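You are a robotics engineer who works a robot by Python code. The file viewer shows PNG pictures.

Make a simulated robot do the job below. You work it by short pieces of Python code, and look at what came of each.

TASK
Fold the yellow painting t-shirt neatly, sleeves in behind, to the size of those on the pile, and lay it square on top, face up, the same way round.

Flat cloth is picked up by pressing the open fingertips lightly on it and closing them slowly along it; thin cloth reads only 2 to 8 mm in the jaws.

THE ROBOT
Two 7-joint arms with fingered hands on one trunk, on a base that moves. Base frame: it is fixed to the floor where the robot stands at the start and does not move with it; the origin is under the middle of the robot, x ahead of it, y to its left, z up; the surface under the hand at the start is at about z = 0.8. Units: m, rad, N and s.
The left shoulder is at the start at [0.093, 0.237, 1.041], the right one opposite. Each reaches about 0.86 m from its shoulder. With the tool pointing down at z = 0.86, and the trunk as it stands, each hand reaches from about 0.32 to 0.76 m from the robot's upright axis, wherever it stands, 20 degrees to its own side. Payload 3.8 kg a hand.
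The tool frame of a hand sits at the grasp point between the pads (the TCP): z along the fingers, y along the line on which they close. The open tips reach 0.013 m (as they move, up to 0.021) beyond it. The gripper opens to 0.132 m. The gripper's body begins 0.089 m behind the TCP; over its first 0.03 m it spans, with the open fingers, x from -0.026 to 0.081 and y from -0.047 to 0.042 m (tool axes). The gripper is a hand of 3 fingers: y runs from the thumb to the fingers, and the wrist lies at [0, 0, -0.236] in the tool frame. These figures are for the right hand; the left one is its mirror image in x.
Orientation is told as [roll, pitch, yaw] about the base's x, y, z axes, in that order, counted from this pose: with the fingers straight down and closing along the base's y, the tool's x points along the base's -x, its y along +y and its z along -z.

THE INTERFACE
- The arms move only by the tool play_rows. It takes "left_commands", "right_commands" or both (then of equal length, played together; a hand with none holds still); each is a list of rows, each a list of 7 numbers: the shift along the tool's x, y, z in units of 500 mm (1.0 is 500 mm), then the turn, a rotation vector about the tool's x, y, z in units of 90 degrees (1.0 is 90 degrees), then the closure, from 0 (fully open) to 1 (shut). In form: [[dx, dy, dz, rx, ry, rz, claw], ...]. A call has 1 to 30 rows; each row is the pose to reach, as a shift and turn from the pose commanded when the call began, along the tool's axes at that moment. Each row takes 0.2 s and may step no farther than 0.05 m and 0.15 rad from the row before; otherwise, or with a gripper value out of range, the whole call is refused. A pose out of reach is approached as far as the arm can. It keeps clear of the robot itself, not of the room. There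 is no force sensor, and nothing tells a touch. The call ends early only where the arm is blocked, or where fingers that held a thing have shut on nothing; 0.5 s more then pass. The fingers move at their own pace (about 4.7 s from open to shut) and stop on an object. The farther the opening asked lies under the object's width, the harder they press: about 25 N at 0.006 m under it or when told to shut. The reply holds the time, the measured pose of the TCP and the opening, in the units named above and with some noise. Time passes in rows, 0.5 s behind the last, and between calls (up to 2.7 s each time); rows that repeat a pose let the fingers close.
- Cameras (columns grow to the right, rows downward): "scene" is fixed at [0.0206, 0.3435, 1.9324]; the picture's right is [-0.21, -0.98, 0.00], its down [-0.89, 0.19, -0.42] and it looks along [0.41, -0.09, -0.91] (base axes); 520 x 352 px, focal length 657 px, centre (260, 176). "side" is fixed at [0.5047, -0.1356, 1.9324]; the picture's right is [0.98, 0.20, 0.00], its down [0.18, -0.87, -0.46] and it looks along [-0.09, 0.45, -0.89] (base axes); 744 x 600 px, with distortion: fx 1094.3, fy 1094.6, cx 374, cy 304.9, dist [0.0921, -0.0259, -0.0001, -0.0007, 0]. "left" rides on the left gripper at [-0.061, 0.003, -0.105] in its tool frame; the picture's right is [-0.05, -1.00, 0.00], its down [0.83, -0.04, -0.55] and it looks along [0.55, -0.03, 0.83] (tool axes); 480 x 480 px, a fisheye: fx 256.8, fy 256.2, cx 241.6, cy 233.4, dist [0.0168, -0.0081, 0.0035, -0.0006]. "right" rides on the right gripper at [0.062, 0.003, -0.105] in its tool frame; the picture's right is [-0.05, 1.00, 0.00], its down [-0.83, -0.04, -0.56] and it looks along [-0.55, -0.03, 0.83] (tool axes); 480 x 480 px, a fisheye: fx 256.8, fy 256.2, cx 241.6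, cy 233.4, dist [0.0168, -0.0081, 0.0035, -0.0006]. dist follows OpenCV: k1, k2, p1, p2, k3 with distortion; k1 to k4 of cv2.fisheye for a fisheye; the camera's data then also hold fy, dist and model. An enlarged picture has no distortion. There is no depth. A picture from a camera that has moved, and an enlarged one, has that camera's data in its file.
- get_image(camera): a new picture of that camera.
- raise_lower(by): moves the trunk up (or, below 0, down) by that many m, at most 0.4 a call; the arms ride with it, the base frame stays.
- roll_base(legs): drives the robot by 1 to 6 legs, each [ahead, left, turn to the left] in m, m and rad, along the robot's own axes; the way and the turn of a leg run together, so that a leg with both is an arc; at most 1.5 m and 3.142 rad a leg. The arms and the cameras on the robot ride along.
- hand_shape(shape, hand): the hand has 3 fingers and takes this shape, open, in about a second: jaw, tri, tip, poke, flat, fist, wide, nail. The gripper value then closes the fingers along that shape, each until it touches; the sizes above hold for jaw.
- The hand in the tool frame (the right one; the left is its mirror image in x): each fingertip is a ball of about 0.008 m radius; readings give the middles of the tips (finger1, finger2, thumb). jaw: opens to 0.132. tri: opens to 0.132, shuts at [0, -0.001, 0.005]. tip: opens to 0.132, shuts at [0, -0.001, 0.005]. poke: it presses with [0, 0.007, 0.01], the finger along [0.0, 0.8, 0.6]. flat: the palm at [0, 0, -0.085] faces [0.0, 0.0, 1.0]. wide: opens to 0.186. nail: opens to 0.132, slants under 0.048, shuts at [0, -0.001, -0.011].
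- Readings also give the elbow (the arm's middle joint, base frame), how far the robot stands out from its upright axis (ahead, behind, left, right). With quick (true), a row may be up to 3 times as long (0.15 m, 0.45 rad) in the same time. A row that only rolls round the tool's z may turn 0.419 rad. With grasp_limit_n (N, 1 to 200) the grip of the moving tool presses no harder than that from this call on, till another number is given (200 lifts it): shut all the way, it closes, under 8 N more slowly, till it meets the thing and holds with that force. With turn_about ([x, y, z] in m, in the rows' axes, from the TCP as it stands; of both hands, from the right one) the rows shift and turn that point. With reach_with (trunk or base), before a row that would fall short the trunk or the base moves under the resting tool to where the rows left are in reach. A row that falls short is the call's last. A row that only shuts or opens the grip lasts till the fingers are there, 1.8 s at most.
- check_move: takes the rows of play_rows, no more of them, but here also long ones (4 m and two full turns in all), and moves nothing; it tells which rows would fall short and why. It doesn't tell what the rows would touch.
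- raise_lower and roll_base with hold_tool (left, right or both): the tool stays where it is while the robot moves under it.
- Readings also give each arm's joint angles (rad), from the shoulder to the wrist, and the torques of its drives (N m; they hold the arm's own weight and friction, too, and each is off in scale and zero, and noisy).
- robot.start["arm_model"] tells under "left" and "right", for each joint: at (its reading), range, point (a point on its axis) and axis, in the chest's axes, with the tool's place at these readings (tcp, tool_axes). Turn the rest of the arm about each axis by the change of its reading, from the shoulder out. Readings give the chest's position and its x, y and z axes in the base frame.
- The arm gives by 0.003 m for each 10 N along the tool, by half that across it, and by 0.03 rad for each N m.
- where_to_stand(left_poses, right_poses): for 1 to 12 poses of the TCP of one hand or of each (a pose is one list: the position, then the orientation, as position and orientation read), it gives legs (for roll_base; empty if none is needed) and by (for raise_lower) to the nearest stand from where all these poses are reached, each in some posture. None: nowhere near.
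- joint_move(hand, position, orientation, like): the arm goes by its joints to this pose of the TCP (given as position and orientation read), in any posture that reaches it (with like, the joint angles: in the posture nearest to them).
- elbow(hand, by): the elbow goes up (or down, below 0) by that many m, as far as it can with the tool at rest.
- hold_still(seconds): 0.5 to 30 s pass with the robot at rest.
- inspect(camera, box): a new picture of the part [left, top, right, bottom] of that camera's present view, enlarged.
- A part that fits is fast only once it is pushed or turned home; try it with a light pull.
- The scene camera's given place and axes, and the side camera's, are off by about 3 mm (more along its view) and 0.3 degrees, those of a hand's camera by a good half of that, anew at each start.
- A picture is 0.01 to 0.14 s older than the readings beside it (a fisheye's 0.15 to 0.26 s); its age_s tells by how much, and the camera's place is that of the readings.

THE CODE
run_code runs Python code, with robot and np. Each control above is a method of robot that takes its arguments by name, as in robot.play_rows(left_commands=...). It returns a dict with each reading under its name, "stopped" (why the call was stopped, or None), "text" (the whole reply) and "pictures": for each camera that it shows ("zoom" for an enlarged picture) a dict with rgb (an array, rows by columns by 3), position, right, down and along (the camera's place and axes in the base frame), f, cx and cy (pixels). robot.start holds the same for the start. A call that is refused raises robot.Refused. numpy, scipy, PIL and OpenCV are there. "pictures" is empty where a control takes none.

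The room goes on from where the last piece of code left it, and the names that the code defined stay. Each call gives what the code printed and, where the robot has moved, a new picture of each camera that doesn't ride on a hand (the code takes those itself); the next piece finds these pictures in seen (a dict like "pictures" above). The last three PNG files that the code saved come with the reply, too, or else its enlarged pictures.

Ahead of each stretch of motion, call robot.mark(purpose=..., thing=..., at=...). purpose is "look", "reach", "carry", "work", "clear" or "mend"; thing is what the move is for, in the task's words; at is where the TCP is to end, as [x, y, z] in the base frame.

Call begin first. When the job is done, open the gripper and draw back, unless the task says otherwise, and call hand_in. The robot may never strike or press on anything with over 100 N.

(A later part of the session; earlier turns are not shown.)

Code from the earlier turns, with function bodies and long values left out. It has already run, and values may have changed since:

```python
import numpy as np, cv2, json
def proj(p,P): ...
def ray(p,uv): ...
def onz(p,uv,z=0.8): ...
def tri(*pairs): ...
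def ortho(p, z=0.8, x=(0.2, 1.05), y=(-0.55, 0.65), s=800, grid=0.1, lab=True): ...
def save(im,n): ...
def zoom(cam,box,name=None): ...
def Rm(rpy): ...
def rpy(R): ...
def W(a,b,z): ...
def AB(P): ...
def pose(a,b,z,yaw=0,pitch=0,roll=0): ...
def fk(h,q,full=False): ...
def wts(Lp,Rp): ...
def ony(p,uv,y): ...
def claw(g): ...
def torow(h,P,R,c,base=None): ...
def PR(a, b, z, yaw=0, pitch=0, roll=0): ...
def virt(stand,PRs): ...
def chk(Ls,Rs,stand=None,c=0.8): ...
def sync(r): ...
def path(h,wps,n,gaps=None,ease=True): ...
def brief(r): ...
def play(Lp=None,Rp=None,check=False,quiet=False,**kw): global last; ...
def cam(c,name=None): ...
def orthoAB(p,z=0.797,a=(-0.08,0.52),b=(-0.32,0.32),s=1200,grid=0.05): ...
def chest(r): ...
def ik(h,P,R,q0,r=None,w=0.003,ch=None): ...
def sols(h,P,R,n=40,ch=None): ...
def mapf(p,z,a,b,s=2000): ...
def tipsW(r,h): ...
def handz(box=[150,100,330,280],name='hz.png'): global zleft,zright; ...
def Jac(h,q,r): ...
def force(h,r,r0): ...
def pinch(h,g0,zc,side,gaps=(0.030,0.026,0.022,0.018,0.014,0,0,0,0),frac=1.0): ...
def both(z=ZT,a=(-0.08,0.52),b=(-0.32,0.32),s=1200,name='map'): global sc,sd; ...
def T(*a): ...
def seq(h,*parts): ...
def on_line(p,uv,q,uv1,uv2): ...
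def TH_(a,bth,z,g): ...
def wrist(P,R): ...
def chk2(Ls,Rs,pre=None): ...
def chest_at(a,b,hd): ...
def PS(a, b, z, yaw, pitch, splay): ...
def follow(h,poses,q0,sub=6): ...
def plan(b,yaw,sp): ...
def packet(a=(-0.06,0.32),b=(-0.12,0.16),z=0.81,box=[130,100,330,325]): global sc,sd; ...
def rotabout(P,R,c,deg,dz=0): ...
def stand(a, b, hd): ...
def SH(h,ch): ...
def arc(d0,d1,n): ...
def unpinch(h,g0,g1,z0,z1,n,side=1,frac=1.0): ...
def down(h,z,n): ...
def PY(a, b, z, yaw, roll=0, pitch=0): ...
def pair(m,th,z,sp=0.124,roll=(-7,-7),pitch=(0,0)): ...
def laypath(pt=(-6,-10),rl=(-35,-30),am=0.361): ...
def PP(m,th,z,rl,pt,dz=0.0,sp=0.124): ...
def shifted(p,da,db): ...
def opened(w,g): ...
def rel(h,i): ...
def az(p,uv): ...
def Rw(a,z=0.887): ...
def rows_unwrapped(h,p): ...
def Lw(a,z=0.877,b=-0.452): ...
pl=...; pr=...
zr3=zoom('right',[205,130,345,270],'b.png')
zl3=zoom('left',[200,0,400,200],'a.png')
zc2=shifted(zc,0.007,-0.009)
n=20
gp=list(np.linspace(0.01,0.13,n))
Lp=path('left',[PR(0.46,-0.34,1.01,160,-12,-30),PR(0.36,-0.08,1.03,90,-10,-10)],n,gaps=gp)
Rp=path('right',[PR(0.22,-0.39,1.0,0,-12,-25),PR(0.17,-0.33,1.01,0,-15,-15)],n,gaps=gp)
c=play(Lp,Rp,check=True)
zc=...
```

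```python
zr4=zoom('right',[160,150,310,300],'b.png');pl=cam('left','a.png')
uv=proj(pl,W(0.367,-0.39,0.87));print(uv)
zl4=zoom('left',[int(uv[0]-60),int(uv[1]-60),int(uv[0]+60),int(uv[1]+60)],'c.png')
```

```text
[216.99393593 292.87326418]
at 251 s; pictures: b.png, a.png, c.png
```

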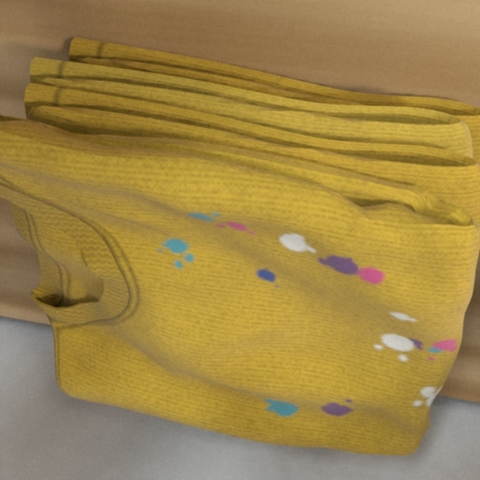

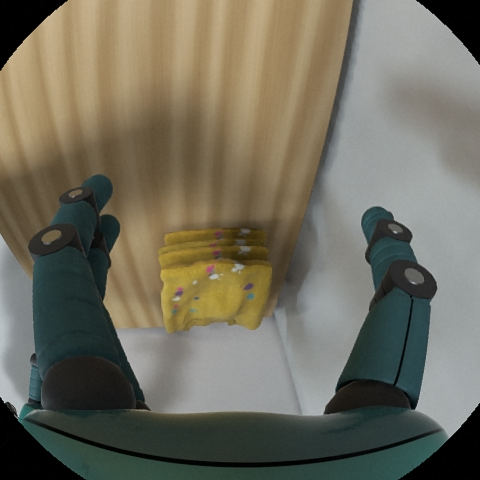

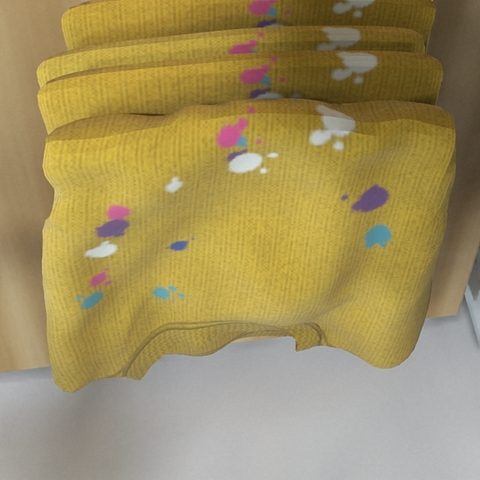

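```python
zr5=zoom('right',[140,140,330,330],'b.png')
def conv(p,q,uv):
    o,d=ray(p,uv);return tuple(proj(q,o+0.25*d))
for nm,ul,ur in [('white',(245,162),(397,343)),('blue',(179,245),(266,275)),('teal2',(162,293),(176,246)),('teal',(377,236),(282,408)),('purple',(371,199),(337,409)),('whiteL',(102,250),(294,242)),('tealL',(91,300),(204,216)),('near fold',(47,140),(474,224)),('far fold',(453,120),(420,450)),('far shoulder',(398,363),(62,390)),('far tip',(297,350),(32,293)),('neck front',(225,323),(140,295))]:
    print(nm,T((zl4,ul),(zr4,ur)))
save(np.hstack([orthoAB(zl4,0.892,a=(0.23,0.51),b=(-0.55,-0.25),s=1800),orthoAB(zr5,0.892,a=(0.23,0.51),b=(-0.55,-0.25),s=1800)]),'m.png')
```

```text
white (array([ 0.3595, -0.3096,  0.8921]), array([0.0007, 0.0007]))
blue (array([ 0.3299, -0.3674,  0.891 ]), array([0.0016, 0.0016]))
teal2 (array([ 0.3201, -0.4061,  0.8916]), array([0.002, 0.002]))
teal (array([ 0.4187, -0.3612,  0.9007]), array([0.0012, 0.0012]))
purple (array([ 0.4134, -0.3341,  0.8987]), array([0.0013, 0.0013]))
whiteL (array([ 0.298 , -0.3527,  0.8991]), array([0.0014, 0.0014]))
tealL (array([ 0.2894, -0.3874,  0.9015]), array([0.0023, 0.0023]))
near fold (array([ 0.284 , -0.2884,  0.8898]), array([0.0007, 0.0007]))
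far fold (array([ 0.4448, -0.291 ,  0.8939]), array([0.0005, 0.0005]))
far shoulder (array([ 0.443 , -0.4874,  0.9028]), array([0.0024, 0.0024]))
far tip (array([ 0.3896, -0.5006,  0.8809]), array([0.0038, 0.0038]))
neck front (array([ 0.3488, -0.4252,  0.8996]), array([0.0028, 0.0028]))
at 251 s; pictures: b.png, m.png
```

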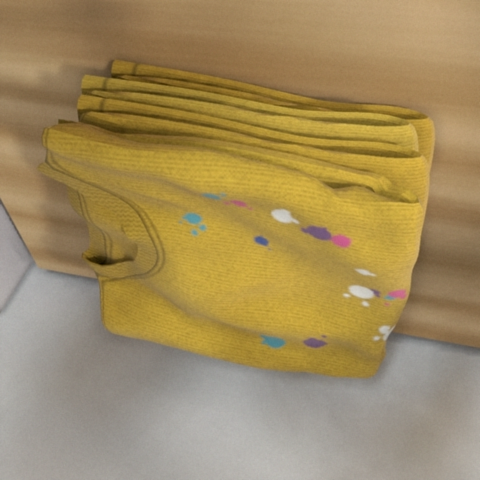

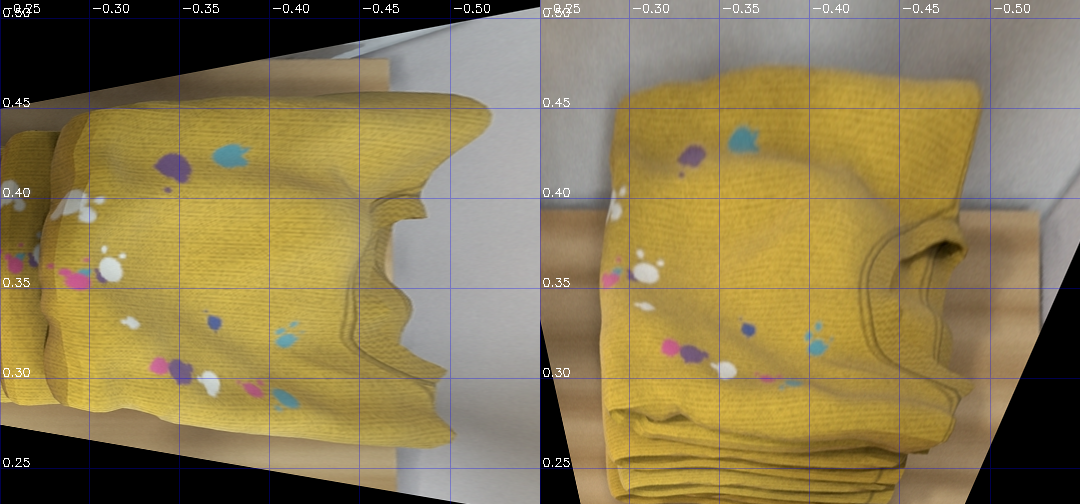

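Request:
hand_in()

```text
Handed in.
```

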